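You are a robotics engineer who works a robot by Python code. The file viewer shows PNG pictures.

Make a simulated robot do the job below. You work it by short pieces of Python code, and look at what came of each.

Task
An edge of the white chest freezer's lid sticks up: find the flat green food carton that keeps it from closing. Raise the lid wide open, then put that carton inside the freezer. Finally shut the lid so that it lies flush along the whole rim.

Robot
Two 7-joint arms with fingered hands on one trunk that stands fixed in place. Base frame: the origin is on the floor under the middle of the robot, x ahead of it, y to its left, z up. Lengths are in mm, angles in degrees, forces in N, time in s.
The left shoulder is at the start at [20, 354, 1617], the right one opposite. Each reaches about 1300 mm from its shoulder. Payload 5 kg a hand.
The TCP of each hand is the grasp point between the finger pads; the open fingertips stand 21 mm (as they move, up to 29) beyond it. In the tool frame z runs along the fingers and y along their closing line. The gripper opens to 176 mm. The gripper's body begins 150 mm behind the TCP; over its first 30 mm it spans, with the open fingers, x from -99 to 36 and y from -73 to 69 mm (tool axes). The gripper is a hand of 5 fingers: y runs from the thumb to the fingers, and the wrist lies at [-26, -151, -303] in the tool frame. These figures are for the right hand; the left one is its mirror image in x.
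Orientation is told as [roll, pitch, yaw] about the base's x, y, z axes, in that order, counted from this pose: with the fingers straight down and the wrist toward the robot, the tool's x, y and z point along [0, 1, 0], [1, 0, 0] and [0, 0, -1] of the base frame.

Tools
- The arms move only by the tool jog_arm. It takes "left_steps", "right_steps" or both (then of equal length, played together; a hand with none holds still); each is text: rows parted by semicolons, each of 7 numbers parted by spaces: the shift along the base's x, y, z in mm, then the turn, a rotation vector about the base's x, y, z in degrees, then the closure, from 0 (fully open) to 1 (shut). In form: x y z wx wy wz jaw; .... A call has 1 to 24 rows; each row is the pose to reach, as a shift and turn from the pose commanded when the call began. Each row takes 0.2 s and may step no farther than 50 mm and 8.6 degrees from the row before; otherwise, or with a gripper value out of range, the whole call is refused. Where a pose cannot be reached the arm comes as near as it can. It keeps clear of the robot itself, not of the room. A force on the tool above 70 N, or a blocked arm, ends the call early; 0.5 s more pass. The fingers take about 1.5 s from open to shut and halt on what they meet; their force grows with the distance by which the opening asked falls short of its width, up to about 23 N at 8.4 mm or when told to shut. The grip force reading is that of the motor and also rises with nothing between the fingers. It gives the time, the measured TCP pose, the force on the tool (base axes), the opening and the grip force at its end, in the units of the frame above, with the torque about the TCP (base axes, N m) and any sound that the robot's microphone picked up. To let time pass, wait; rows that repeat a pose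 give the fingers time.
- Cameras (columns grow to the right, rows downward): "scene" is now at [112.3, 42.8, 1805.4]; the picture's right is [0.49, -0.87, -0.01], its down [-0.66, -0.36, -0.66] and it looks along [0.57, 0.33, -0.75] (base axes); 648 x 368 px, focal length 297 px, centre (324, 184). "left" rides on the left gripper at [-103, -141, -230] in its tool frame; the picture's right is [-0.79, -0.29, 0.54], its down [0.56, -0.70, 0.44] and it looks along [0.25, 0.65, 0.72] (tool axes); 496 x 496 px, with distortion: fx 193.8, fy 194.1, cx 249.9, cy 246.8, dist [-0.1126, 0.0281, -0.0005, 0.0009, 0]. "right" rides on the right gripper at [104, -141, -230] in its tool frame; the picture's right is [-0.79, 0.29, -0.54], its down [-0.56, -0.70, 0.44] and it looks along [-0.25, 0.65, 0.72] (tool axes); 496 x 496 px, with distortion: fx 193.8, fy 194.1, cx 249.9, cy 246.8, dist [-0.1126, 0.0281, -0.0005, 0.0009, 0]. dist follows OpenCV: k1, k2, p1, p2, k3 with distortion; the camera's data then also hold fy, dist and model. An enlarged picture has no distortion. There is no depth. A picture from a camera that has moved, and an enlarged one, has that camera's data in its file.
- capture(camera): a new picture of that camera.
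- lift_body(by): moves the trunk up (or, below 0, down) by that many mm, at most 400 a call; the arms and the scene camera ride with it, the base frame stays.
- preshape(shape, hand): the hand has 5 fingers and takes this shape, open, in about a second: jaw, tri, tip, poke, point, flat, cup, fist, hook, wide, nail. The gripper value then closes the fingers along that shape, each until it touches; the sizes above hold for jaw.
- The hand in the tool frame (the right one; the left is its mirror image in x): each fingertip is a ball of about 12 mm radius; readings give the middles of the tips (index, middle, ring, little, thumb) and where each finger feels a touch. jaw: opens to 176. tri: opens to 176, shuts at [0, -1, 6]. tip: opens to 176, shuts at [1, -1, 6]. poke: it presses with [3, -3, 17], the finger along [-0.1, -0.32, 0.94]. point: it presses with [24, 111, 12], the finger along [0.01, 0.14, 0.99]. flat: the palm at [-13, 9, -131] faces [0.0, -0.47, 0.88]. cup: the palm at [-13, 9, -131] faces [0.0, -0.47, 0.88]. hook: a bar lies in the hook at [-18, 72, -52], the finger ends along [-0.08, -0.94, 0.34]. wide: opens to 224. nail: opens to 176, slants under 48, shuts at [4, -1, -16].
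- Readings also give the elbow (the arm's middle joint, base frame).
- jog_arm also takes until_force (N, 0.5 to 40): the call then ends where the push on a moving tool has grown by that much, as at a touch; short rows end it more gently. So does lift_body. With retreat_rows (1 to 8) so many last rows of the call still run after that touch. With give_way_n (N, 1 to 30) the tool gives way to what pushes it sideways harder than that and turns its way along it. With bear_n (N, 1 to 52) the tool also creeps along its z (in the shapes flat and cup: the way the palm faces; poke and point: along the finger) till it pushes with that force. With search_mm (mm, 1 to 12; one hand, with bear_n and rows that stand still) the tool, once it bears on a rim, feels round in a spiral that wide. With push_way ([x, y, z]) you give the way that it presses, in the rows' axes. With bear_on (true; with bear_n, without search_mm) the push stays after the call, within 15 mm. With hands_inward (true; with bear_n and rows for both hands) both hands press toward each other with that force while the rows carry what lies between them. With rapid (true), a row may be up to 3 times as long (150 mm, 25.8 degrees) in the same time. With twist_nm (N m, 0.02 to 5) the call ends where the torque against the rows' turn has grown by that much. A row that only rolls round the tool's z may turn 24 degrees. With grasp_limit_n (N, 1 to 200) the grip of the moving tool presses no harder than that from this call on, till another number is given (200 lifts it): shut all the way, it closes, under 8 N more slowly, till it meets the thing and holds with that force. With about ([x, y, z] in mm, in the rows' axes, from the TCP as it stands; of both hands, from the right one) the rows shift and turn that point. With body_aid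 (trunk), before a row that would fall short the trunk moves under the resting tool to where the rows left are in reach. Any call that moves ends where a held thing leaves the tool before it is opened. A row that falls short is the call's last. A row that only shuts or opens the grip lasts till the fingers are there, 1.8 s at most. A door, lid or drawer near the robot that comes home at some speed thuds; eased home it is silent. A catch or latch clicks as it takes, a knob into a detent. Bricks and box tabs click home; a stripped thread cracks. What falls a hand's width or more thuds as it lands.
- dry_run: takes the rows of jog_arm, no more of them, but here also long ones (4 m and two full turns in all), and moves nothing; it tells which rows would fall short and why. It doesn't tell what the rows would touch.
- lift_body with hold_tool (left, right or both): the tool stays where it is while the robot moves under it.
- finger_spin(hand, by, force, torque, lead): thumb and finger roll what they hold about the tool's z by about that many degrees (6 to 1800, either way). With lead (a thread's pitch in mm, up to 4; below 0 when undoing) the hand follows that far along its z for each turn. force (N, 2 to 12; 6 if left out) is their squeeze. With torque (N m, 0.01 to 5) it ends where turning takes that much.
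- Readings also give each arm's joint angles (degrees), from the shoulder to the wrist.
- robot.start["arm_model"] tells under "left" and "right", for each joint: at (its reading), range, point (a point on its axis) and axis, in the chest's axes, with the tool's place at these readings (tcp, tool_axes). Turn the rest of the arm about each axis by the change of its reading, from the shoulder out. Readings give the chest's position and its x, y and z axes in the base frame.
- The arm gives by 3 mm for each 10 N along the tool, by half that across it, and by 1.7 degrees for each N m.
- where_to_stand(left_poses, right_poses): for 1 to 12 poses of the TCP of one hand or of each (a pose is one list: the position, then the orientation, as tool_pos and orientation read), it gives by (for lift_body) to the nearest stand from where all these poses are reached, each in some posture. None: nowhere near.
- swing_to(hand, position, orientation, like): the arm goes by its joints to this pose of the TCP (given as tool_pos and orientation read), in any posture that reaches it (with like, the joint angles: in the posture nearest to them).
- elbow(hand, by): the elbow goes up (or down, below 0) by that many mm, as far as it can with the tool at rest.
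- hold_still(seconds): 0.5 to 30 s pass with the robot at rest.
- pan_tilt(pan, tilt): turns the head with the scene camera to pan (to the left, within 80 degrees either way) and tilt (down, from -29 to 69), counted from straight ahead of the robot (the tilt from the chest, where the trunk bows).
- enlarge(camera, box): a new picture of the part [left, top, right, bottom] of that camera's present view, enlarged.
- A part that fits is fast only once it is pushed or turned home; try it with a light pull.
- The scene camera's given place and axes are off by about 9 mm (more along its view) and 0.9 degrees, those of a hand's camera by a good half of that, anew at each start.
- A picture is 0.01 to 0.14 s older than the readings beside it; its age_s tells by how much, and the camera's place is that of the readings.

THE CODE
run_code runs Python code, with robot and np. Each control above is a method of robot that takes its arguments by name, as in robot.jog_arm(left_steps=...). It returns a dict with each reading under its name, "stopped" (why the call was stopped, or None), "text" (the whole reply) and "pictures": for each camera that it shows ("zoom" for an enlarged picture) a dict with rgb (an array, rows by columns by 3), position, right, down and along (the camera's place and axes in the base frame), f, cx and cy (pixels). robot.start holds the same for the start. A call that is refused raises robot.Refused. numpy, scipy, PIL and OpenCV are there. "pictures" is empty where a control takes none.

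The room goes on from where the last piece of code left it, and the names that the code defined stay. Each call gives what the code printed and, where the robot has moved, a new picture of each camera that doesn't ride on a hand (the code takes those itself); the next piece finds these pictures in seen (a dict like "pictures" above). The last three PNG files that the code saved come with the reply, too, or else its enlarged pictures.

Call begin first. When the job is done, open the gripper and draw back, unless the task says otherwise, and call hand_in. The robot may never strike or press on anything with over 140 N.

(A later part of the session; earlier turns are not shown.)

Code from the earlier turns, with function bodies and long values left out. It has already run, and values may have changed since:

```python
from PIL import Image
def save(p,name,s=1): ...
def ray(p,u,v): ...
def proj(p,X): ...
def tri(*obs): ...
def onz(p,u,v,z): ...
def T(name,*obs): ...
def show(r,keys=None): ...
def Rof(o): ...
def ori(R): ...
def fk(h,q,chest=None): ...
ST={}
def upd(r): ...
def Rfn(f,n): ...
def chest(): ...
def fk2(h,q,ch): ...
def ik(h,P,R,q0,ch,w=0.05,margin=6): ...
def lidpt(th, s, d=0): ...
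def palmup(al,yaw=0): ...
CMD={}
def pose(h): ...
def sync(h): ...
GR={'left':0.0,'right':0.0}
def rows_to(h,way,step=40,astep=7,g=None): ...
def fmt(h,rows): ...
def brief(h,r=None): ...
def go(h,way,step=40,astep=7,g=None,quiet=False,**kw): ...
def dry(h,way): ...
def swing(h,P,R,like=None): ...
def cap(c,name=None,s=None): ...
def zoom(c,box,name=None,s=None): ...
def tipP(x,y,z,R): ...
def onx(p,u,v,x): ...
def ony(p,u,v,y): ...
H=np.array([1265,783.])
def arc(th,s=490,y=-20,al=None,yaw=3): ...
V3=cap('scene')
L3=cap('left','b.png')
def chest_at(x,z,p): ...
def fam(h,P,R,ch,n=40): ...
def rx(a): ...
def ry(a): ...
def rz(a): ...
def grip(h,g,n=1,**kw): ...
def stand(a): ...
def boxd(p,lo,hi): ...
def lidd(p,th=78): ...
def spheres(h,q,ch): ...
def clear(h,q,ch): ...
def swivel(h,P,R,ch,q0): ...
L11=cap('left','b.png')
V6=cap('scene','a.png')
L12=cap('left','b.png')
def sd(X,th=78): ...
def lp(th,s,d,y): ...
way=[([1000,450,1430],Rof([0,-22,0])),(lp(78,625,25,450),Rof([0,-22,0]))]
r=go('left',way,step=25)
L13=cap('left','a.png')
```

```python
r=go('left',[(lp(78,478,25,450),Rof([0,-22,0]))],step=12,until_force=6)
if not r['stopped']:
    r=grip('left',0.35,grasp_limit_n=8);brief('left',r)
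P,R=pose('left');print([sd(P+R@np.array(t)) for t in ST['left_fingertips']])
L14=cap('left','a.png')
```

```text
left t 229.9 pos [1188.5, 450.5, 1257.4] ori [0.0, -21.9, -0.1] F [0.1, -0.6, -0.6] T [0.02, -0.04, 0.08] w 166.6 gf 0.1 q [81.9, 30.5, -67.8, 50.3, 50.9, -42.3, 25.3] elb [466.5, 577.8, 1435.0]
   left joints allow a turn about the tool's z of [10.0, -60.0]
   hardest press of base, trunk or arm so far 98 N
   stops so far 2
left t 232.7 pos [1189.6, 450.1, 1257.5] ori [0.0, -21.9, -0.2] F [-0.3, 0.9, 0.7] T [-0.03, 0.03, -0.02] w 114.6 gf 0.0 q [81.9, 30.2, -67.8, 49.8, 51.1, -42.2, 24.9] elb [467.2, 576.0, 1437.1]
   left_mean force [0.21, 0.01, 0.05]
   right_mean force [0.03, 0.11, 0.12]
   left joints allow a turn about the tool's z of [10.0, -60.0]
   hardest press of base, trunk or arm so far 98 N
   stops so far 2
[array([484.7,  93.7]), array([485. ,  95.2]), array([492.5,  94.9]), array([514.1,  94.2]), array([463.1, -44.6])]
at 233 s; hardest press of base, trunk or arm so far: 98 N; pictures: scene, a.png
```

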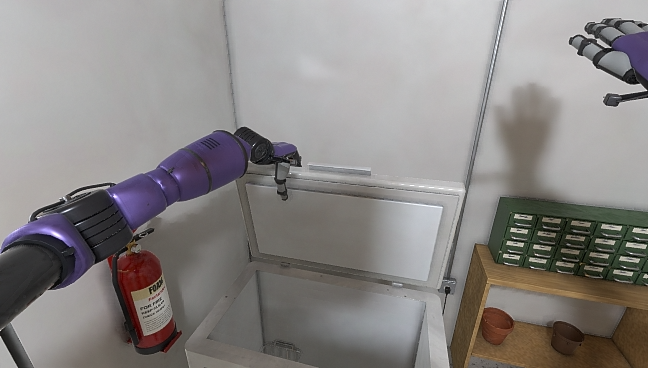

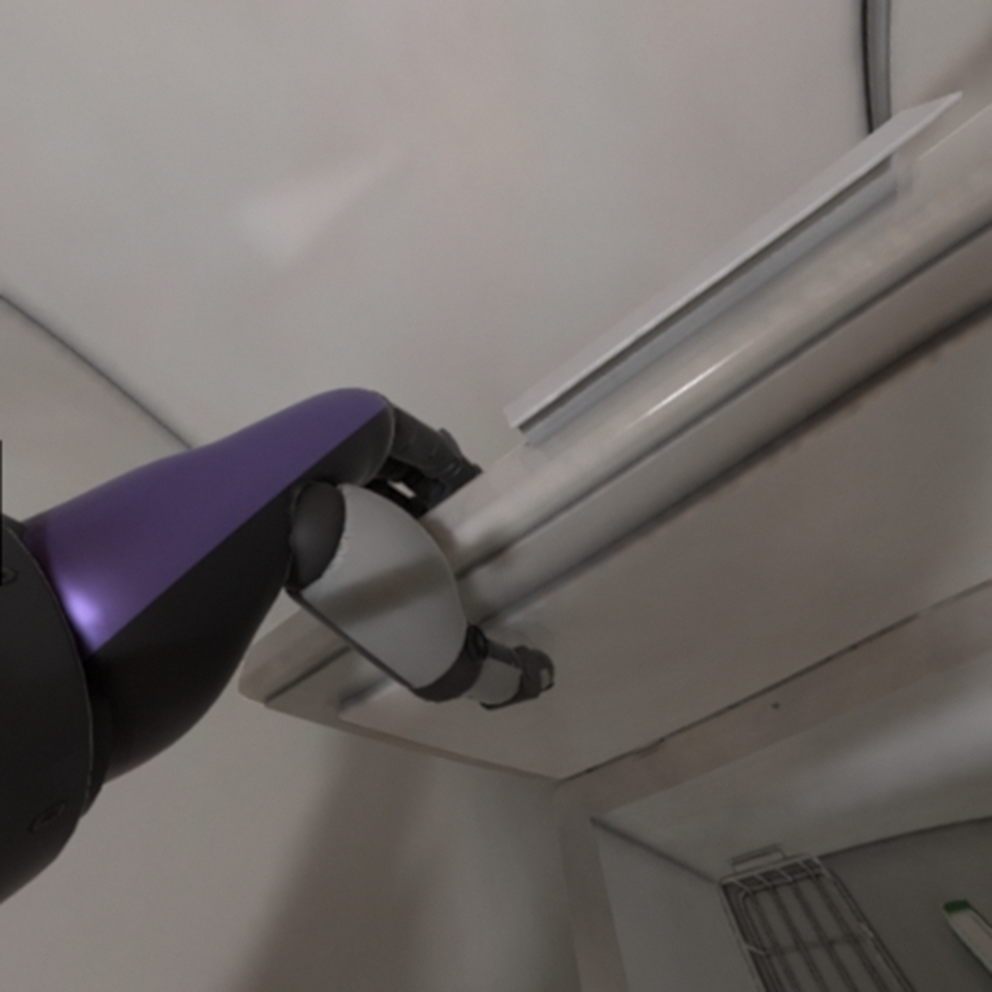

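```python
def carc(th,s=480,d=25): return (lp(th,s,d,450),Rof([0,-(22+(78-th)*0.84),0]))
dry('left',[carc(t) for t in (70,60,50,40,30,20)])
for a,b in((78,68),(68,56),(56,45)):
    r=go('left',[carc(t) for t in np.linspace(a,b,7)[1:]],step=12,until_force=20,quiet=True)
    st=r['stopped']
    r=upd(robot.hold_still(seconds=0.6));brief('left',r)
    if st: break
L15=cap('left','a.png')
```

```text
every row is in reach
left fingertips at the last pose, as now bent (base frame): [[851.0, 439.0, 1034.0], [851.0, 468.0, 1035.0], [845.0, 497.0, 1038.0], [825.0, 524.0, 1049.0], [803.0, 450.0, 903.0]]
left t 237.2 pos [1107.4, 450.7, 1243.5] ori [1.2, -30.6, -1.1] F [5.4, 2.0, 9.6] T [0.63, 0.13, -0.33] w 114.9 gf 0.0 q [71.9, 43.7, -65.1, 77.8, 30.6, -42.0, 46.4] elb [388.6, 676.6, 1381.2]
   left_mean force [4.98, 1.77, 9.17]
   left_touch [None, None, None, [75.6, 51.5, -47.9], None]
   right_mean force [-0.21, -0.27, -0.17]
   hardest press of base, trunk or arm so far 98 N
   stops so far 2
left t 242.3 pos [1017.0, 449.8, 1200.9] ori [1.3, -40.7, -1.5] F [1.9, 0.3, 7.4] T [0.55, 0.05, -0.09] w 115.1 gf 0.1 q [54.6, 52.4, -57.2, 97.1, 4.4, -40.7, 66.2] elb [302.8, 729.0, 1310.3]
   left_mean force [1.65, 0.81, 7.66]
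   left_touch [None, None, None, [77.3, 56.5, -49.6], None]
   right_mean force [-0.45, 0.09, 0.01]
   hardest press of base, trunk or arm so far 98 N
   stops so far 2
left t 247.0 pos [941.0, 448.9, 1146.2] ori [1.7, -49.9, -1.5] F [-1.2, 0.8, 9.9] T [0.66, -0.07, 0.06] w 115.1 gf 0.1 q [35.2, 54.5, -48.1, 105.7, -24.4, -39.6, 84.5] elb [219.2, 745.9, 1245.8]
   left_mean force [-0.37, 0.73, 9.14]
   left_touch [None, None, None, [77.8, 57.2, -50.2], None]
   right_mean force [0.27, -0.04, -0.12]
   hardest press of base, trunk or arm so far 98 N
   stops so far 2
at 247 s; hardest press of base, trunk or arm so far: 98 N; pictures: scene, a.png
```

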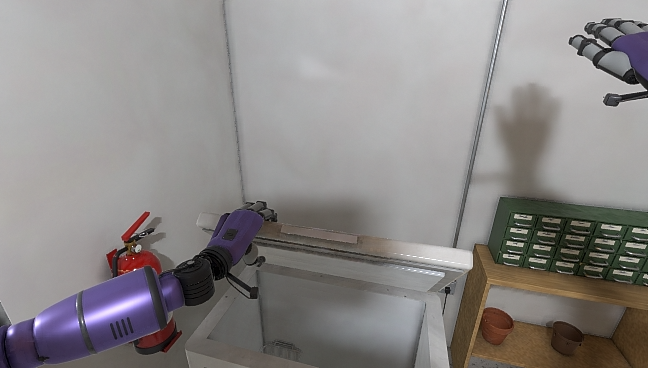

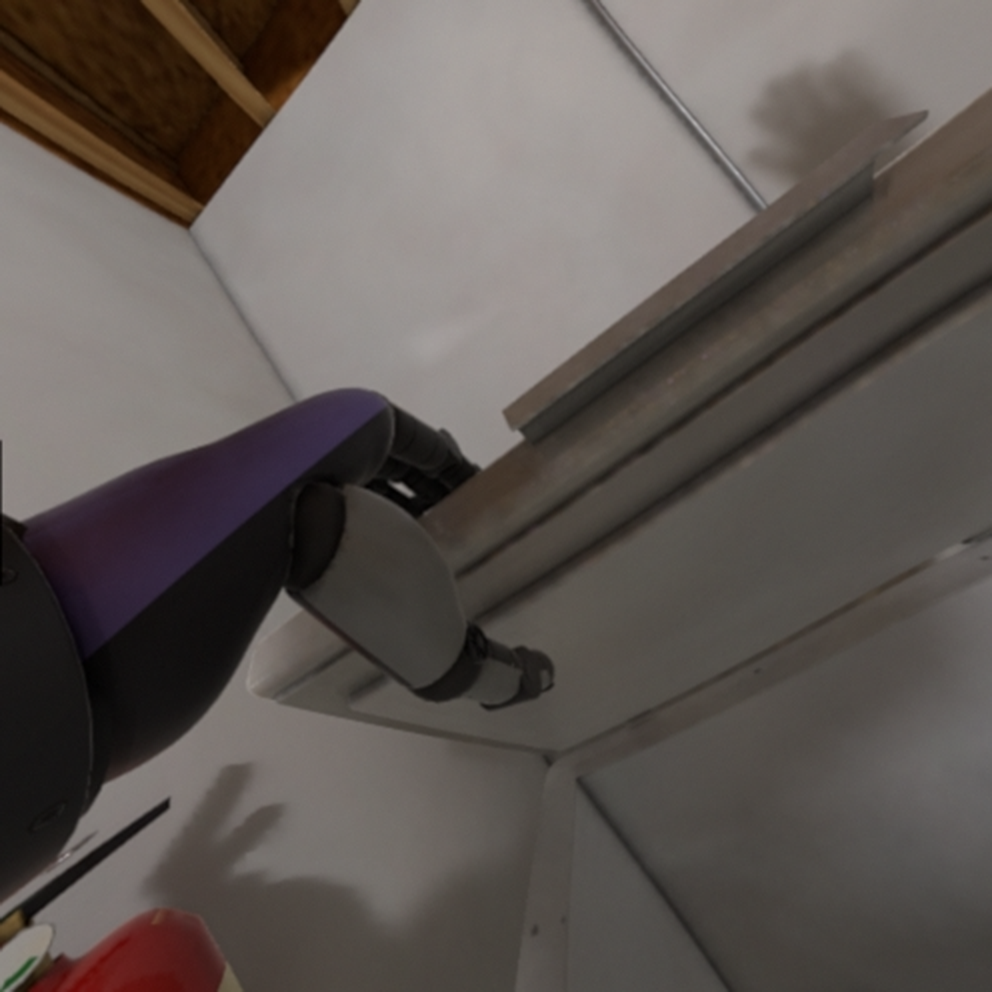

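```python
for a,b in((45,33),(33,22)):
    r=go('left',[carc(t) for t in np.linspace(a,b,7)[1:]],step=12,until_force=20,quiet=True)
    st=r['stopped']
    r=upd(robot.hold_still(seconds=0.6));brief('left',r)
    if st: break
robot.pan_tilt(pan=15,tilt=42)
L16=cap('left','a.png')
```

```text
left t 252.2 pos [873.6, 450.4, 1071.0] ori [2.5, -60.1, -2.2] F [-2.6, 0.0, 7.4] T [0.56, -0.09, 0.24] w 115.1 gf 0.1 q [15.4, 50.2, -39.1, 104.8, -62.2, -38.4, 108.3] elb [139.3, 723.5, 1168.6]
   left_mean force [-3.22, -0.06, 7.31]
   left_touch [None, None, None, [77.2, 56.1, -51.4], None]
   right_mean force [-0.22, 0.1, -0.34]
   hardest press of base, trunk or arm so far 98 N
   stops so far 2
left t 257.0 pos [826.3, 449.2, 990.1] ori [1.7, -69.4, -1.4] F [-2.3, -1.1, 4.0] T [0.37, -0.04, 0.22] w 115.0 gf 0.1 q [8.7, 45.3, -41.6, 94.8, -93.9, -47.6, 134.1] elb [103.3, 691.7, 1126.0]
   left_mean force [-2.57, -0.1, 4.47]
   left_touch [None, None, None, [76.8, 54.6, -52.9], None]
   right_mean force [-0.19, 0.22, 0.01]
   hardest press of base, trunk or arm so far 98 N
   stops so far 2
at 258 s; hardest press of base, trunk or arm so far: 98 N; pictures: scene, a.png
```

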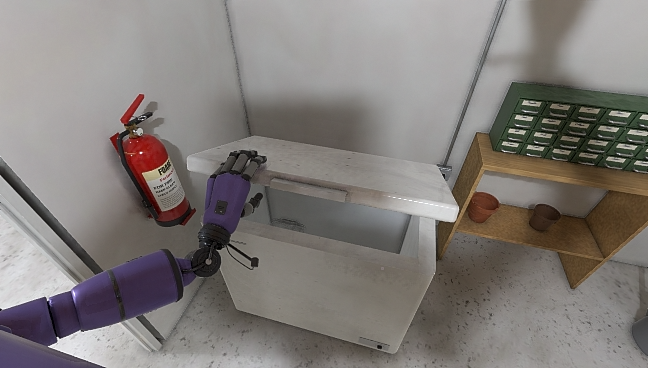

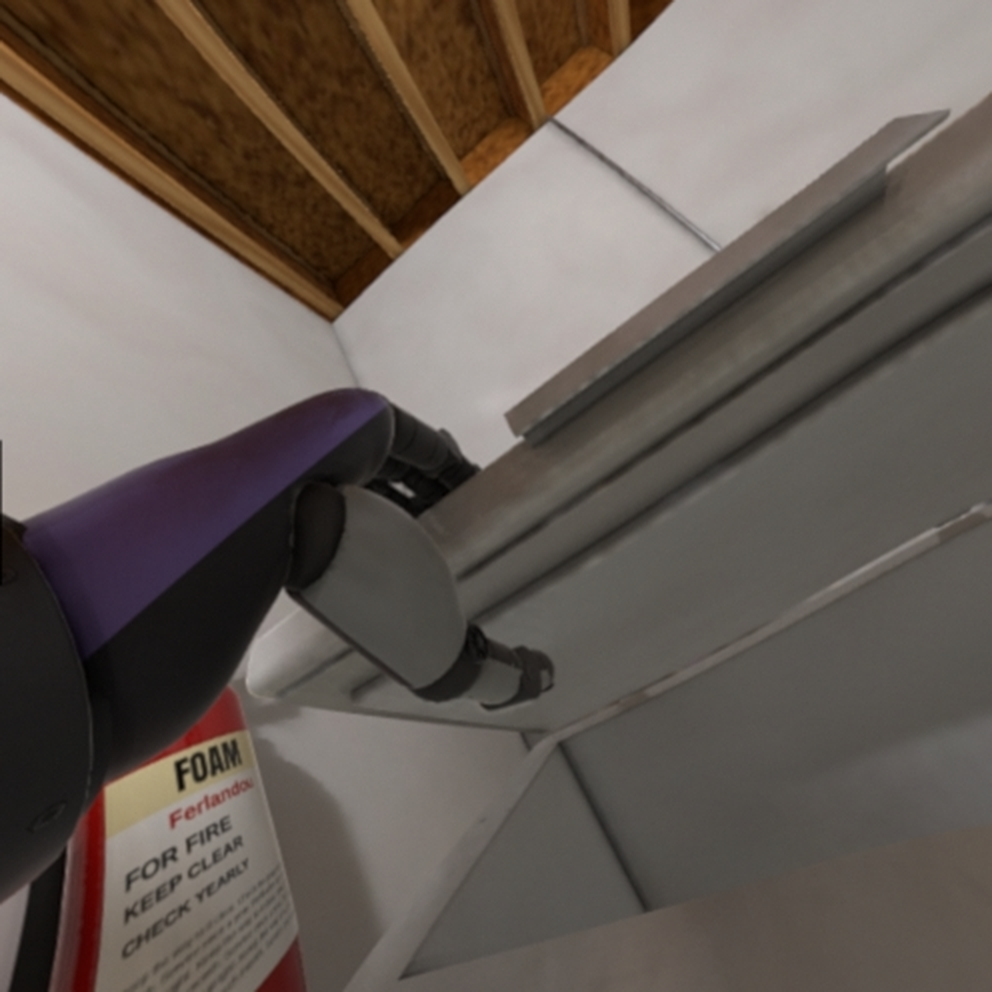

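```python
sync('left')
R=Rof([0,-69,0])
r=go('left',[(lp(22,482,34,450),R),(lp(22,560,34,450),R),(lp(22,630,34,450),R)],step=12,until_force=8)
way=[([680,430,1130],Rof([0,-45,0])),([680,380,1130],Rof([0,-10,0]))]
dry('left',way)
```

```text
left t 264.9 pos [696.9, 450.6, 1046.6] ori [-1.2, -68.6, 0.8] F [0.0, 0.5, -0.8] T [-0.02, -0.04, -0.01] w 115.0 gf 0.0 q [-6.0, 56.5, -37.6, 114.8, -87.8, -54.8, 127.2] elb [17.1, 758.7, 1191.1]
   left joints allow a turn about the tool's z of [270.0, -210.0]
   hardest press of base, trunk or arm so far 98 N
   stops so far 2
every row is in reach
left fingertips at the last pose, as now bent (base frame): [[751.0, 371.0, 1131.0], [752.0, 400.0, 1131.0], [752.0, 429.0, 1138.0], [751.0, 455.0, 1160.0], [613.0, 380.0, 1110.0]]
at 265 s; hardest press of base, trunk or arm so far: 98 N; pictures: scene
```

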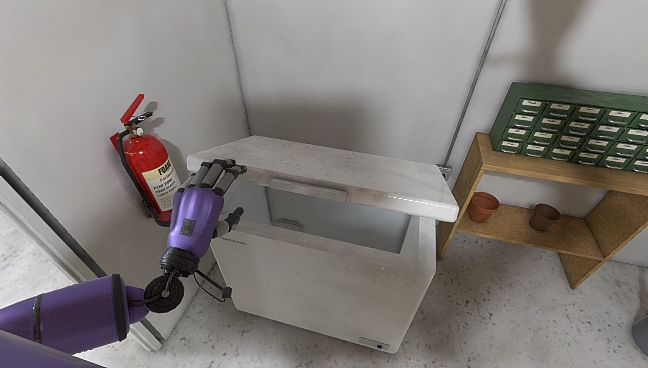

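```python
r=go('left',way,step=25,astep=6)
r=upd(robot.preshape(shape='flat',hand='left'));GR['left']=0.0;sync('left')
r=grip('left',0.0,2,grasp_limit_n=200)
print(ST['left_fingertips'])
ML=np.array(ST['left_fingertips'][1])
def press(th,s=470,d=72,y=340,pi=None):
    R=Rof([0,(-3 if pi is None else pi),0]);return (lp(th,s,d,y)-R@ML,R)
print(press(28)[0],press(0)[0])
dry('left',[press(t) for t in (28,20,10,0)])
r=go('left',[press(28)],step=20,until_force=6)
```

```text
left t 268.1 pos [682.5, 380.5, 1125.9] ori [-0.5, -9.4, 0.3] F [0.7, 0.2, 0.7] T [-0.02, 0.02, -0.03] w 115.0 gf 0.0 q [37.5, 59.7, -40.1, 132.9, 33.0, -80.7, 57.3] elb [206.0, 776.6, 1283.9]
   left joints allow a turn about the tool's z of [230.0, -40.0]
   hardest press of base, trunk or arm so far 98 N
   stops so far 2
[[-19.8, 169.3, -42.6], [18.8, 185.0, -33.2], [57.0, 171.1, -42.0], [95.9, 132.7, -64.4], [-69.6, 98.7, -83.4]]
[ 700.8  321.2 1024.4] [612.  321.2 812.2]
every row is in reach
left fingertips at the last pose, as now bent (base frame): [[779.0, 303.0, 865.0], [795.0, 341.0, 857.0], [781.0, 380.0, 864.0], [741.0, 419.0, 884.0], [707.0, 253.0, 901.0]]
left t 275.7 pos [700.3, 321.8, 1026.8] ori [-0.2, -2.9, -0.2] F [-1.0, -0.4, -0.5] T [0.06, -0.02, -0.01] w 0.0 gf 0.0 q [37.2, 49.1, -47.2, 123.6, 28.0, -81.9, 55.4] elb [247.4, 714.3, 1222.1]
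   left joints allow a turn about the tool's z of [220.0, -110.0]
   hardest press of base, trunk or arm so far 98 N
   stops so far 2
at 276 s; hardest press of base, trunk or arm so far: 98 N; pictures: scene
```

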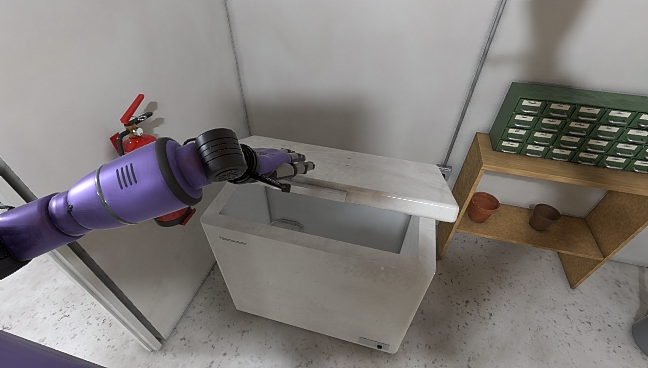

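```python
for a,b in((28,14),(14,6)):
    r=go('left',[press(t) for t in np.linspace(a,b,9)[1:]],step=8,until_force=15,quiet=True)
    st=r['stopped']
    if 'heard' in r: print('heard',r['heard'])
    r=upd(robot.hold_still(seconds=0.6));brief('left',r)
    if st: break
```

```text
left t 281.4 pos [643.9, 321.5, 927.5] ori [0.0, -3.8, -0.3] F [-0.4, 0.4, 3.7] T [0.02, -0.66, 0.03] w 0.0 gf 0.0 q [26.9, 51.6, -51.2, 125.3, 16.5, -74.3, 61.4] elb [192.3, 729.8, 1198.3]
   left_mean force [1.45, -0.1, 3.01]
   left_touch [None, [18.6, 182.0, -22.8], None, None, None]
   right_mean force [-0.03, -0.22, 0.31]
   hardest press of base, trunk or arm so far 98 N
   stops so far 2
left t 285.7 pos [623.0, 324.2, 862.6] ori [-0.1, -2.9, -0.4] F [-0.1, 0.0, -0.4] T [0.0, 0.03, 0.0] w 168.0 gf 0.0 q [22.4, 51.1, -53.3, 122.3, 11.6, -69.7, 63.3] elb [168.5, 723.0, 1185.1]
   left_mean force [0.01, 0.16, -0.25]
   right_mean force [0.11, 0.02, -0.07]
   hardest press of base, trunk or arm so far 98 N
   stops so far 2
at 286 s; hardest press of base, trunk or arm so far: 98 N; pictures: scene
```

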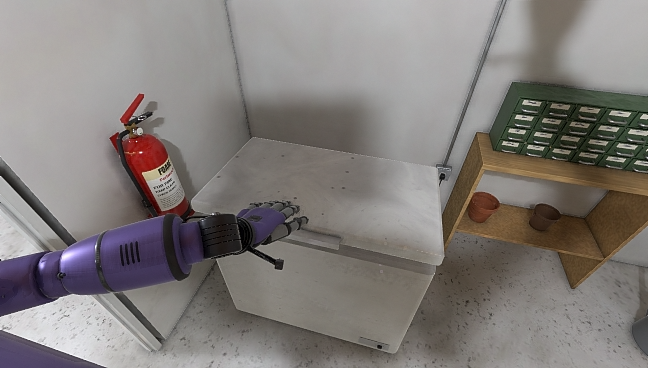

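```python
r=go('left',[press(t) for t in np.linspace(6,-2,17)[1:]],step=5,until_force=14)
r=upd(robot.hold_still(seconds=0.6));brief('left',r)
P,R=pose('left');print('tip',P+R@np.array(ST['left_fingertips'][1]))
```

```text
left t 289.4 pos [611.3, 322.1, 802.7] ori [0.0, -5.9, -0.2] F [-2.9, 0.4, 9.1] T [0.12, -1.86, 0.17] w 168.0 gf 0.2 q [17.0, 49.6, -54.7, 118.4, 1.5, -63.7, 67.2] elb [141.5, 713.6, 1159.9]
   left_touch [None, [19.0, 188.0, -29.0], None, None, None]
   left joints allow a turn about the tool's z of [240.0, -110.0]
   heard click
   hardest press of base, trunk or arm so far 98 N
   stops so far 2
left t 290.0 pos [613.7, 321.8, 803.7] ori [0.0, -6.1, -0.2] F [-0.1, 0.3, 10.0] T [0.14, -1.78, 0.09] w 168.0 gf 0.0 q [17.0, 49.5, -54.7, 118.4, 1.1, -63.6, 67.3] elb [139.6, 713.5, 1158.6]
   left_mean force [-0.64, 0.57, 9.77]
   left_touch [None, [18.6, 186.8, -26.9], None, None, None]
   right_mean force [-0.08, 0.13, 0.12]
   hardest press of base, trunk or arm so far 98 N
   stops so far 2
tip [797.7 340.4 859. ]
at 290 s; hardest press of base, trunk or arm so far: 98 N; pictures: scene
```

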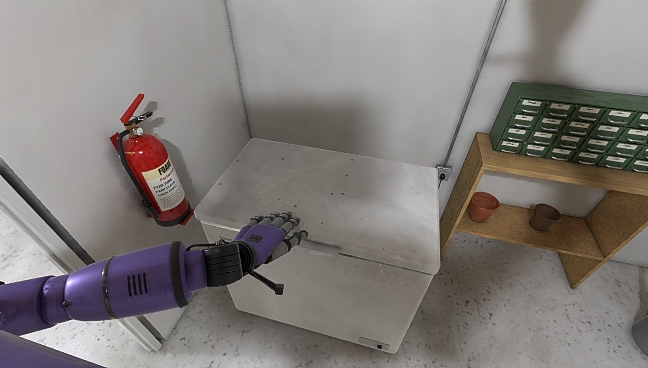

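```python
sync('left');P,R=CMD['left']
r=go('left',[(P+np.array([0,0,50.]),R)],step=10,quiet=True)
way=[([600,360,870],Rof([0,-25,0])),([590,360,830],Rof([0,-38,0]))]
dry('left',way)
r=go('left',way,step=20,astep=5,until_force=8)
r=upd(robot.hold_still(seconds=2))
L17=cap('left','a.png')
Zt=zoom('scene',[180,125,460,300],'b.png')
```

```text
every row is in reach
left fingertips at the last pose, as now bent (base frame): [[700.0, 341.0, 955.0], [719.0, 380.0, 958.0], [703.0, 418.0, 956.0], [658.0, 457.0, 951.0], [621.0, 291.0, 947.0]]
left t 295.4 pos [586.3, 360.3, 824.4] ori [0.0, -34.9, -0.1] F [-0.2, 0.3, 0.0] T [0.04, 0.01, 0.03] w 168.0 gf 0.1 q [-5.2, 51.9, -49.3, 117.9, -53.8, -52.1, 98.4] elb [16.1, 728.8, 1154.0]
   left joints allow a turn about the tool's z of [110.0, -160.0]
   hardest press of base, trunk or arm so far 98 N
   stops so far 2
at 297 s; hardest press of base, trunk or arm so far: 98 N; pictures: scene, a.png, b.png
```

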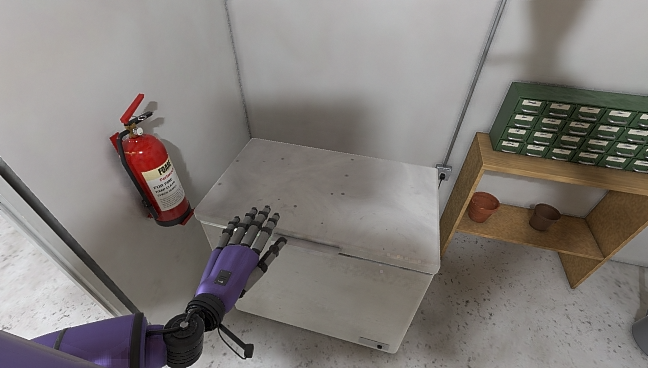

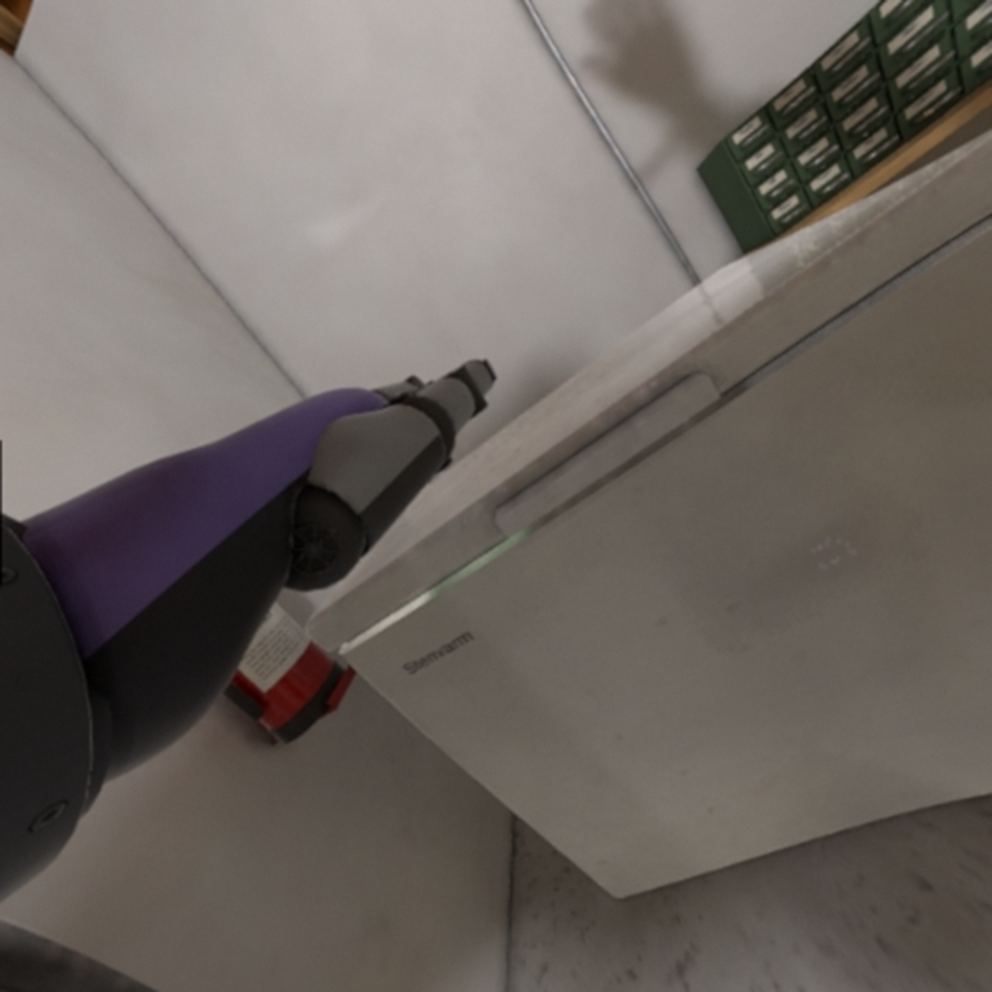

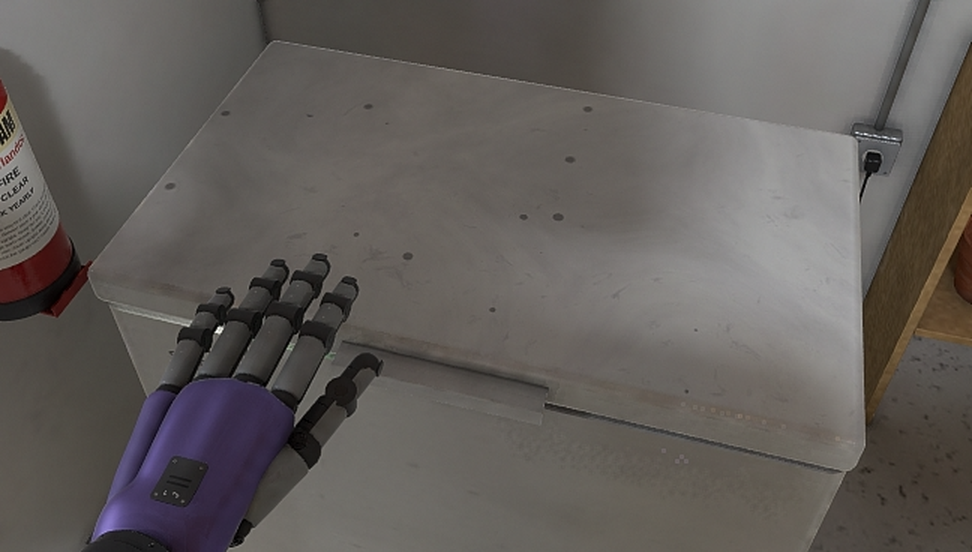

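```python
Zu=zoom('left',[160,245,270,355],'a.png')
Zv=zoom('left',[345,110,455,220],'b.png')
Zw=zoom('scene',[370,230,450,290],'c.png')
for nm,(u,v) in dict(s1=(407,256),s2=(492,310),s3=(557,217),s4=(587,109),s5=(569,159)).items():
    pass
# lid spots: y is unchanged by the hinge, and their distance from the hinge is known from the start
for nm,uv,X0 in (('s2',(492,310),(813.7,215.6,914.2)),('s1',(407,256),(865.3,337,909.9)),('s3',(557,217),(981.8,175.7,885.7)),('s4',(587,109),(1212.2,182,847.3))):
    rad=np.hypot(X0[0]-H[0],X0[2]-H[1]);o,d=ray(Zt,uv[0]/1.5,uv[1]/1.5)
    print(nm,rad,onz(Zt,uv[0]/1.5,uv[1]/1.5,845),np.hypot(*(onz(Zt,uv[0]/1.5,uv[1]/1.5,845)[[0,2]]-H)))
```

```text
s2 469.9841805848362 [796.6 214.1 845. ] 472.50516919490974
s1 419.36106161635945 [852.1 336.7 845. ] 417.5103118656092
s3 301.2466265371283 [964.9 174.2 845. ] 306.48354070360955
s4 83.20054086362654 [1193.2  179.7  845. ] 94.85440165904296
at 297 s; hardest press of base, trunk or arm so far: 98 N; pictures: a.png, b.png, c.png
```

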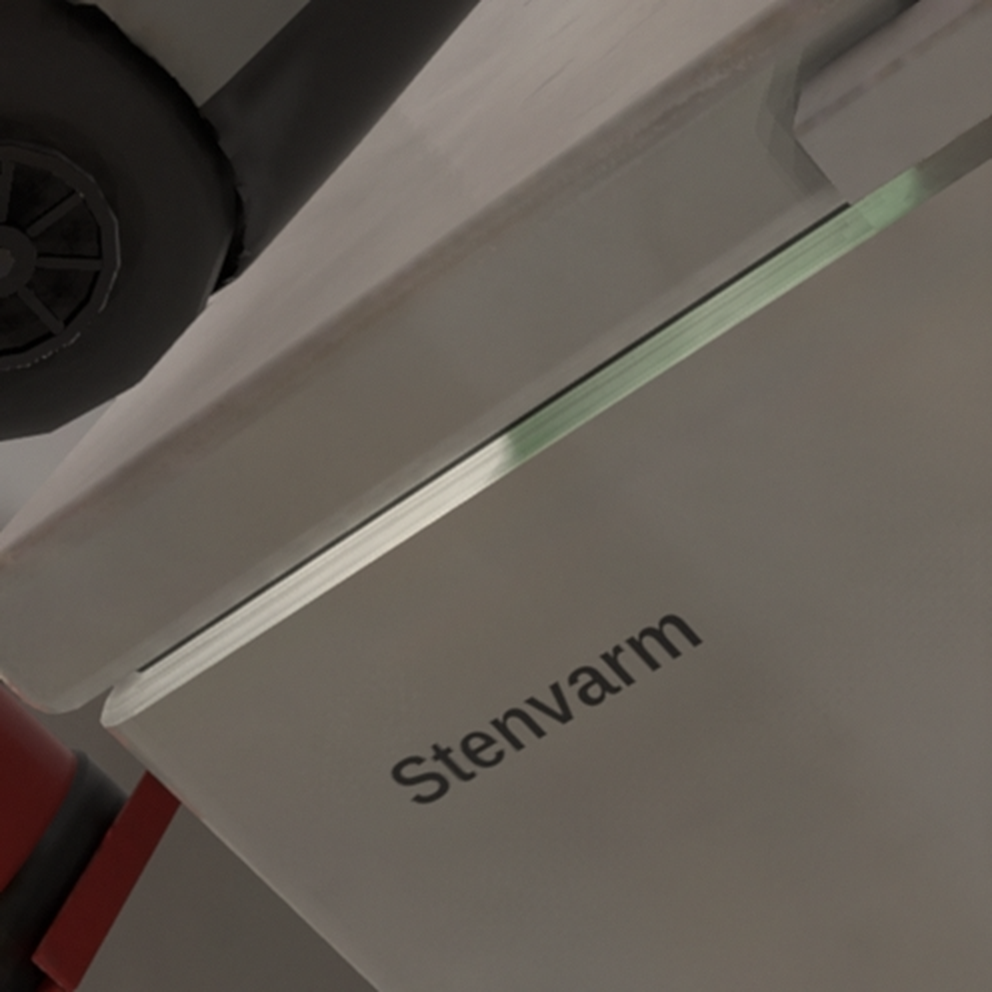

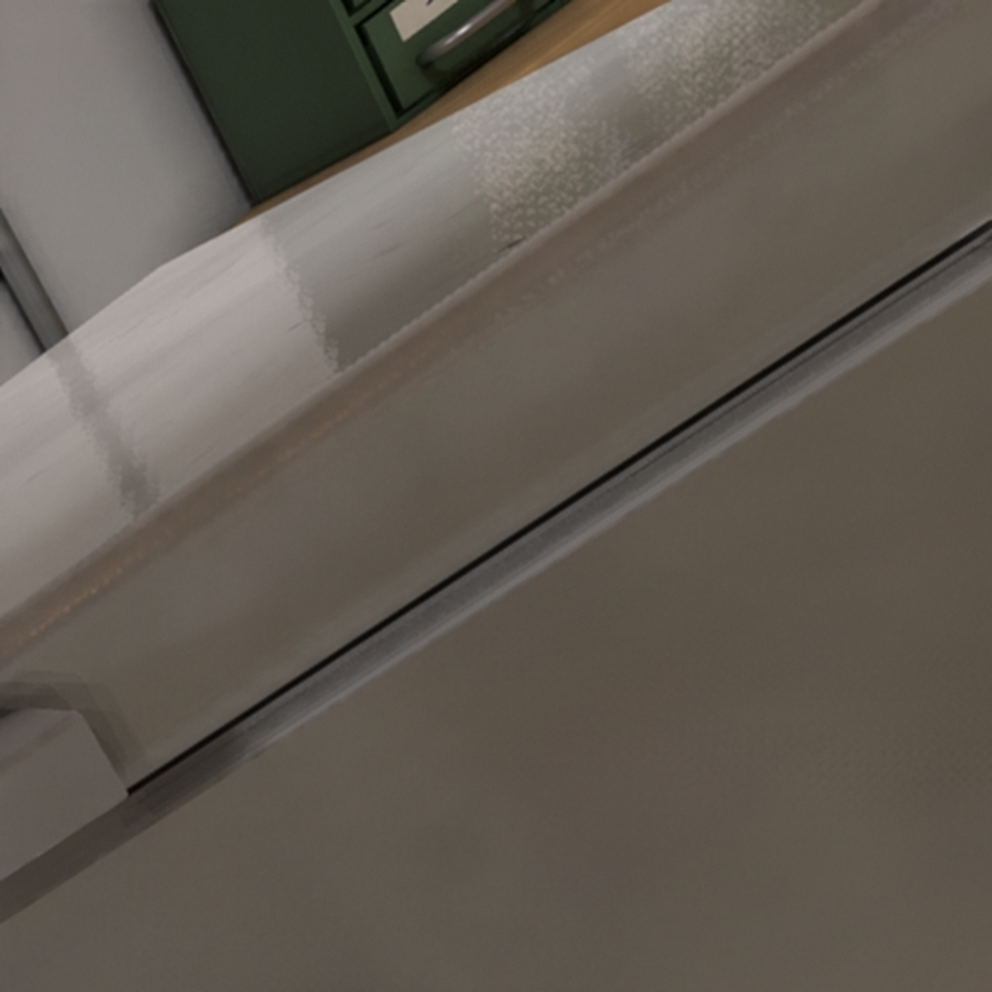

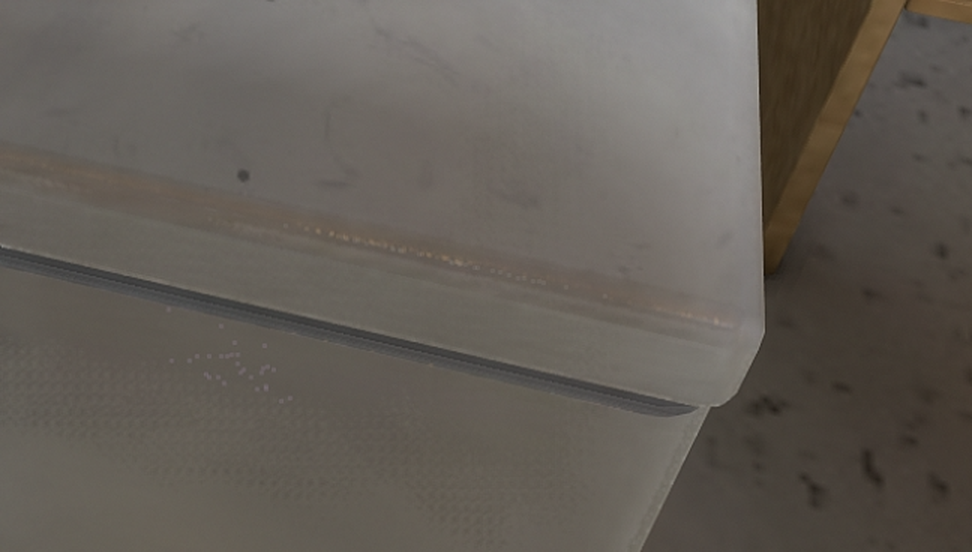

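```python
print('gasket foot',onz(Zu,145/2,672/2,779),onz(Zu,845/2,208/2,779),onz(Zv,135/2,794/2,779),onz(Zv,985/2,228/2,779))
print('rim edge',onz(Zu,150/2,707/2,779),onz(Zu,850/2,246/2,779),onz(Zv,240/2,762/2,779),onz(Zv,985/2,272/2,779))
print('lid lower edge',onx(Zu,140/2,666/2,730),onx(Zu,842/2,203/2,730),onx(Zv,130/2,788/2,730),onx(Zv,985/2,221/2,730))
sync('left');sync('right')
r=go('left',[([610,400,1000],Rof([0,-30,0])),([650,450,1250],Rof([0,-20,0]))],step=30)
r=go('right',[([880,-400,1500],Rof([0,-30,0]))],step=30)
upd(robot.preshape(shape='jaw',hand='left'));upd(robot.preshape(shape='jaw',hand='right'))
r=upd(robot.jog_arm(left_steps='0 0 0 0 0 0 0',right_steps='0 0 0 0 0 0 0'))
robot.pan_tilt(pan=8,tilt=42)
r=upd(robot.hold_still(seconds=3));brief('left',r);brief('right')
Zx=zoom('scene',[180,130,450,300],'a.png')
cap('left','b.png')
```

```text
gasket foot [776.6 699.7 779. ] [776.  402.4 779. ] [769.6 110.  779. ] [ 771.4 -107.3  779. ]
rim edge [746.2 677.3 779. ] [747.6 398.7 779. ] [745.7  93.7 779. ] [746.6 -83.5 779. ]
lid lower edge [730.  652.1 797.8] [730.  386.8 796.8] [730.  123.8 795.2] [730.  -72.8 795. ]
left t 301.5 pos [649.1, 450.7, 1247.8] ori [0.0, -19.9, 0.1] F [0.0, 0.0, 0.3] T [0.02, 0.03, 0.04] w 168.0 gf 0.0 q [35.3, 79.6, -30.9, 142.3, 38.4, -69.3, 63.3] elb [110.7, 841.6, 1408.4]
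   left joints allow a turn about the tool's z of [240.0, -50.0]
   hardest press of base, trunk or arm so far 98 N
   stops so far 2
right t 303.8 pos [878.4, -398.6, 1501.9] ori [-0.1, -30.8, -0.3] F [1.1, 0.6, 0.0] T [0.03, 0.17, 0.03] w 0.1 gf 0.0 q [86.6, 56.4, -59.1, 113.0, -136.2, 74.2, -127.4] elb [321.5, -752.8, 1480.4]
   right joints allow a turn about the tool's z of [310.0, -30.0]
   hardest press of base, trunk or arm so far 98 N
   stops so far 2
left t 311.2 pos [649.2, 450.6, 1248.5] ori [0.0, -19.8, 0.1] F [-0.2, 0.7, 0.3] T [-0.01, -0.02, -0.02] w 170.6 gf 0.0 q [35.3, 79.6, -30.9, 142.2, 38.4, -69.1, 63.3] elb [108.2, 842.0, 1414.0]
   left_mean force [-0.02, 0.05, -0.09]
   right_mean force [0.18, -0.07, -0.02]
   hardest press of base, trunk or arm so far 98 N
   stops so far 2
right t 311.2 pos [878.9, -399.0, 1501.3] ori [-0.3, -30.1, -0.2] F [1.3, 1.4, 0.0] T [0.01, -0.03, 0.0] w 167.4 gf 0.1 q [86.8, 56.2, -59.1, 112.6, -135.4, 74.6, -128.0] elb [326.6, -749.8, 1484.8]
at 313 s; hardest press of base, trunk or arm so far: 98 N; pictures: scene, a.png, b.png
```

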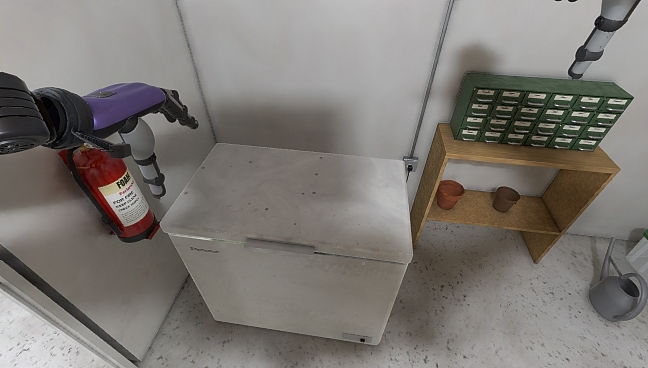

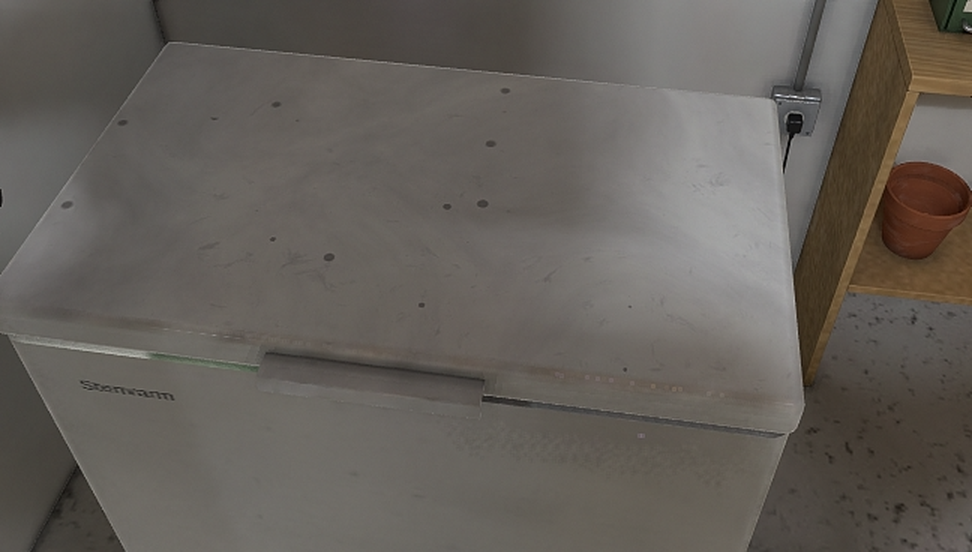

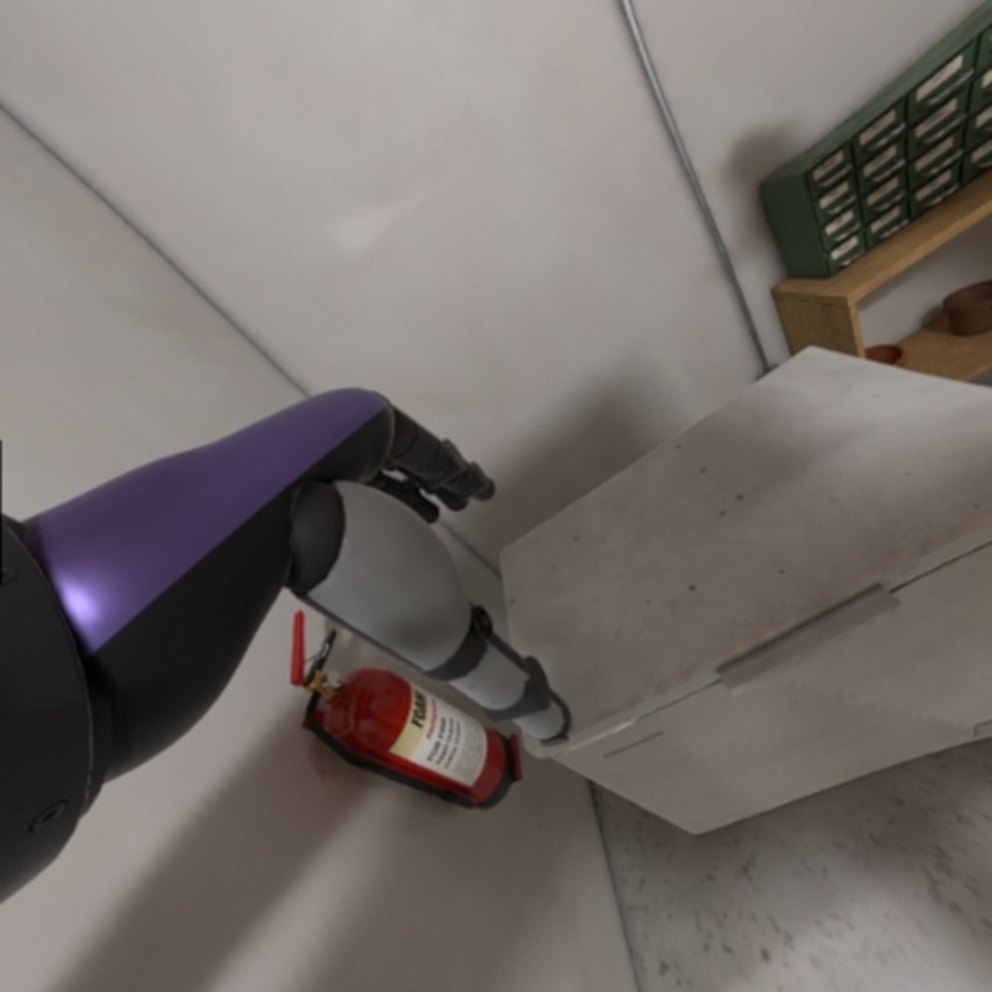

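```python
upd(robot.preshape(shape='flat',hand='left'));sync('left');GR['left']=0.0
r=go('left',[press(12,pi=0),press(3,pi=0)],step=25,quiet=True)
box=[355,235,425,280]
B1=zoom('scene',box)
P,R=press(0,pi=0)
r=go('left',[(P+np.array([0,0,-35.]),R)],step=4,until_force=20)
r=upd(robot.hold_still(seconds=0.8));brief('left',r)
P,R=pose('left');print('tip',P+R@np.array(ST['left_fingertips'][1]))
B2=zoom('scene',box)
sync('left');r=go('left',[press(4,pi=0)],step=8,quiet=True);upd(robot.hold_still(seconds=2))
B3=zoom('scene',box)
im=np.vstack([np.asarray(b['rgb']) for b in(B1,B2,B3)]).astype(np.uint8);Image.fromarray(im).save('a.png')
for b in(B1,B2,B3):
    g=np.asarray(b['rgb']).astype(float).mean(2)[:,200:230].mean(1);print(b['position'],np.round(g[120:230:3]).astype(int))
```

```text
STOP stopped in row 15 (left hand): the force on the tool changed by as much as was asked; the commanded pose now lies on the row's line, as far along as the tool got err 22.9
left t 325.3 pos [616.8, 318.7, 808.5] ori [-0.4, -8.2, 0.5] F [-3.0, 0.7, 7.9] T [0.19, -1.64, 0.04] w 0.1 gf 0.2 q [15.5, 49.1, -53.9, 118.8, -2.0, -63.2, 68.9] elb [135.7, 711.8, 1155.3]
   stopped stopped in row 15 (left hand): the force on the tool changed by as much as was asked; the commanded pose now lies on the row's line, as far along as the tool got
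   left_touch [None, [17.0, 178.2, -16.7], None, None, None]
   left joints allow a turn about the tool's z of [60.0, -110.0]
   hardest press of base, trunk or arm so far 98 N
   stops so far 2
   stopped in row 15 (left hand) the force on the tool changed by as much as was asked; the commanded pose now lies on the row's line, as far along as the tool got
left t 326.4 pos [615.2, 318.6, 804.3] ori [-0.4, -6.7, 0.2] F [-1.4, -0.2, 3.5] T [0.13, -0.69, -0.06] w 0.1 gf 0.0 q [16.3, 49.1, -54.1, 118.4, 0.2, -63.4, 67.8] elb [139.0, 712.4, 1156.7]
   left_mean force [-2.85, -0.41, 4.15]
   left_touch [None, [19.5, 185.0, -24.1], None, None, None]
   right_mean force [0.27, -0.15, 0.12]
   hardest press of base, trunk or arm so far 98 N
   stops so far 2
tip [795.4 338.5 861.2]
[ 128.1   13.  1682.9] [ 91  91 102  98  92  96  99  96  95  95  97 101 101 100  99  99  99  98
  99  97  95  96  94  92  92  91  93 100  79  71  74  70  70  81  87  85
  85]
[ 128.    12.9 1683.4] [ 91  90  96  97  92  95  99  98  97  96  96 100 101  99  98  99  99  97
  99  98  96  96  96  94  94  93  94 100  86  70  76  72  70  80  86  85
  85]
[ 128.2   13.1 1683.5] [ 92  91  98  98  92  94  98  96  95  95  95 100 102 100  99  99  99  98
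  99  98  95  96  95  93  92  92  92 100  89  69  75  71  70  77  87  85
  85]
at 333 s; hardest press of base, trunk or arm so far: 98 N; pictures: scene, a.png
```

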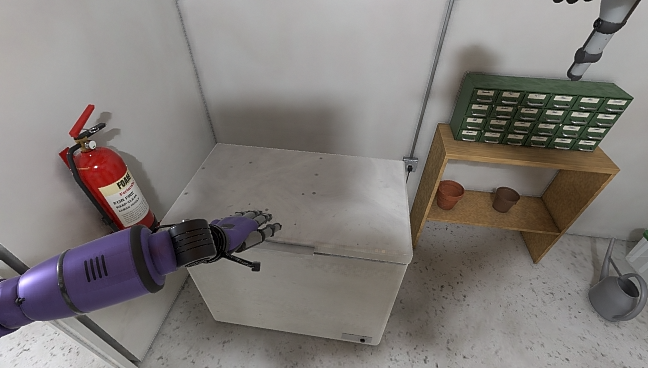

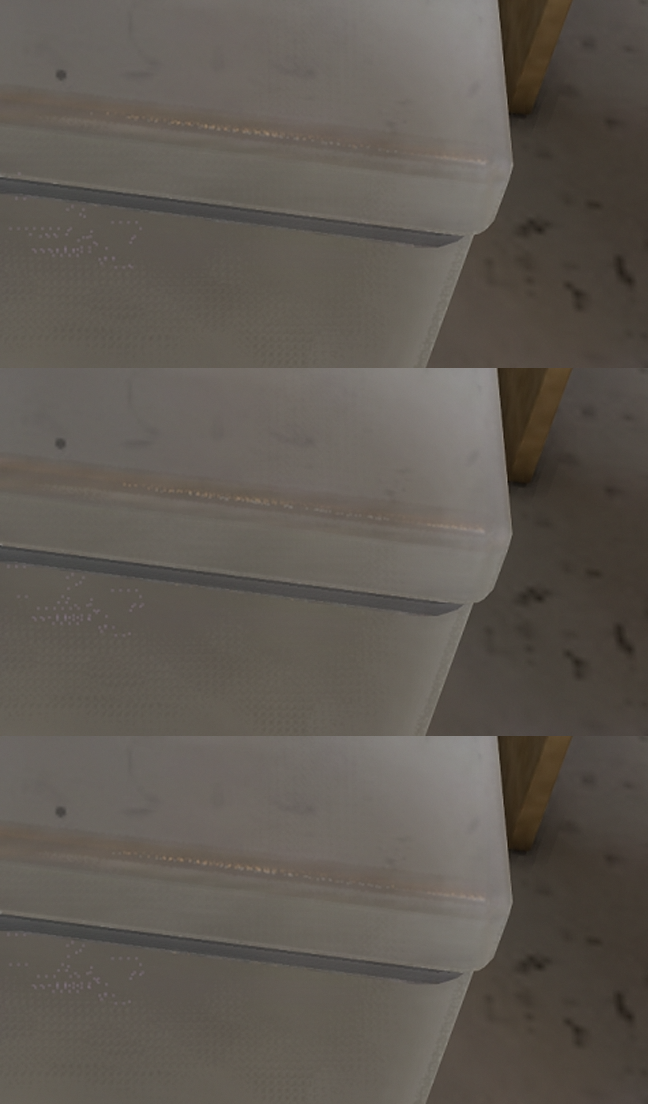

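```python
r=go('left',[([630,360,1000],Rof([0,-10,0])),([660,440,1240],Rof([0,-20,0]))],step=30)
upd(robot.preshape(shape='jaw',hand='left'))
r=upd(robot.jog_arm(left_steps='0 0 0 0 0 0 0',right_steps='0 0 0 0 0 0 0'))
r=upd(robot.hold_still(seconds=2));brief('left',r);brief('right')
zoom('scene',[140,130,430,320],'a.png')
```

```text
left t 338.3 pos [658.4, 439.1, 1235.3] ori [-0.3, -18.7, 0.4] F [-0.9, -0.1, -0.2] T [-0.01, -0.09, 0.01] w 167.8 gf 0.0 q [35.8, 75.2, -31.9, 140.7, 37.4, -71.9, 61.7] elb [132.5, 832.2, 1385.9]
   left joints allow a turn about the tool's z of [240.0, -50.0]
   hardest press of base, trunk or arm so far 98 N
   stops so far 2
left t 343.2 pos [658.1, 440.4, 1235.1] ori [-0.2, -18.8, 0.4] F [-0.1, 1.0, 0.1] T [0.01, -0.02, 0.01] w 166.5 gf 0.0 q [35.7, 75.4, -31.9, 140.9, 37.2, -71.9, 61.8] elb [130.0, 833.9, 1387.2]
   left_mean force [0.05, 0.11, 0.14]
   right_mean force [0.06, -0.04, -0.09]
   hardest press of base, trunk or arm so far 98 N
   stops so far 2
right t 343.2 pos [878.7, -399.4, 1498.9] ori [-0.3, -30.1, -0.2] F [-0.3, 0.0, 0.3] T [-0.01, 0.0, -0.05] w 167.3 gf 0.0 q [86.6, 56.3, -59.2, 112.8, -135.6, 74.4, -127.8] elb [326.8, -752.0, 1487.7]
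at 344 s; hardest press of base, trunk or arm so far: 98 N; pictures: scene, a.png
```

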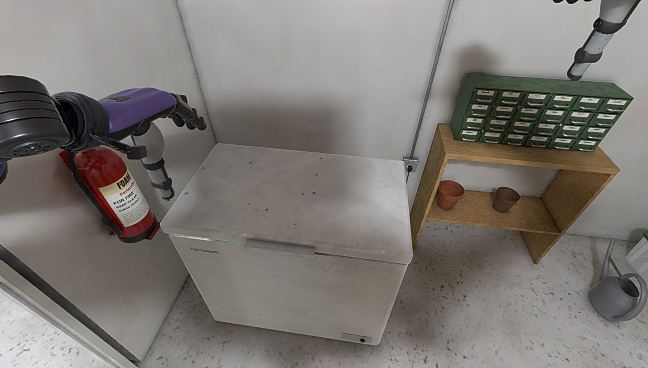

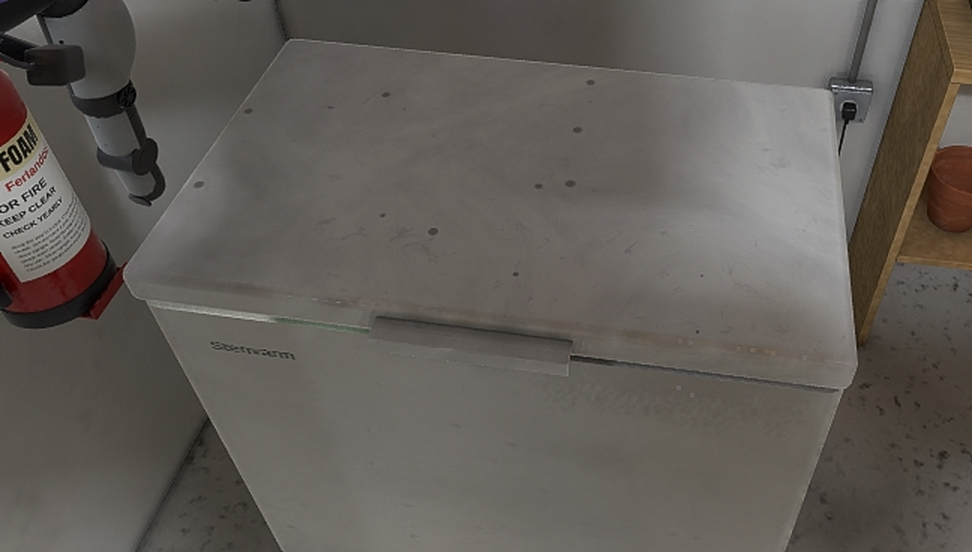

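Request:
hand_in()

```text
Handed in.
```

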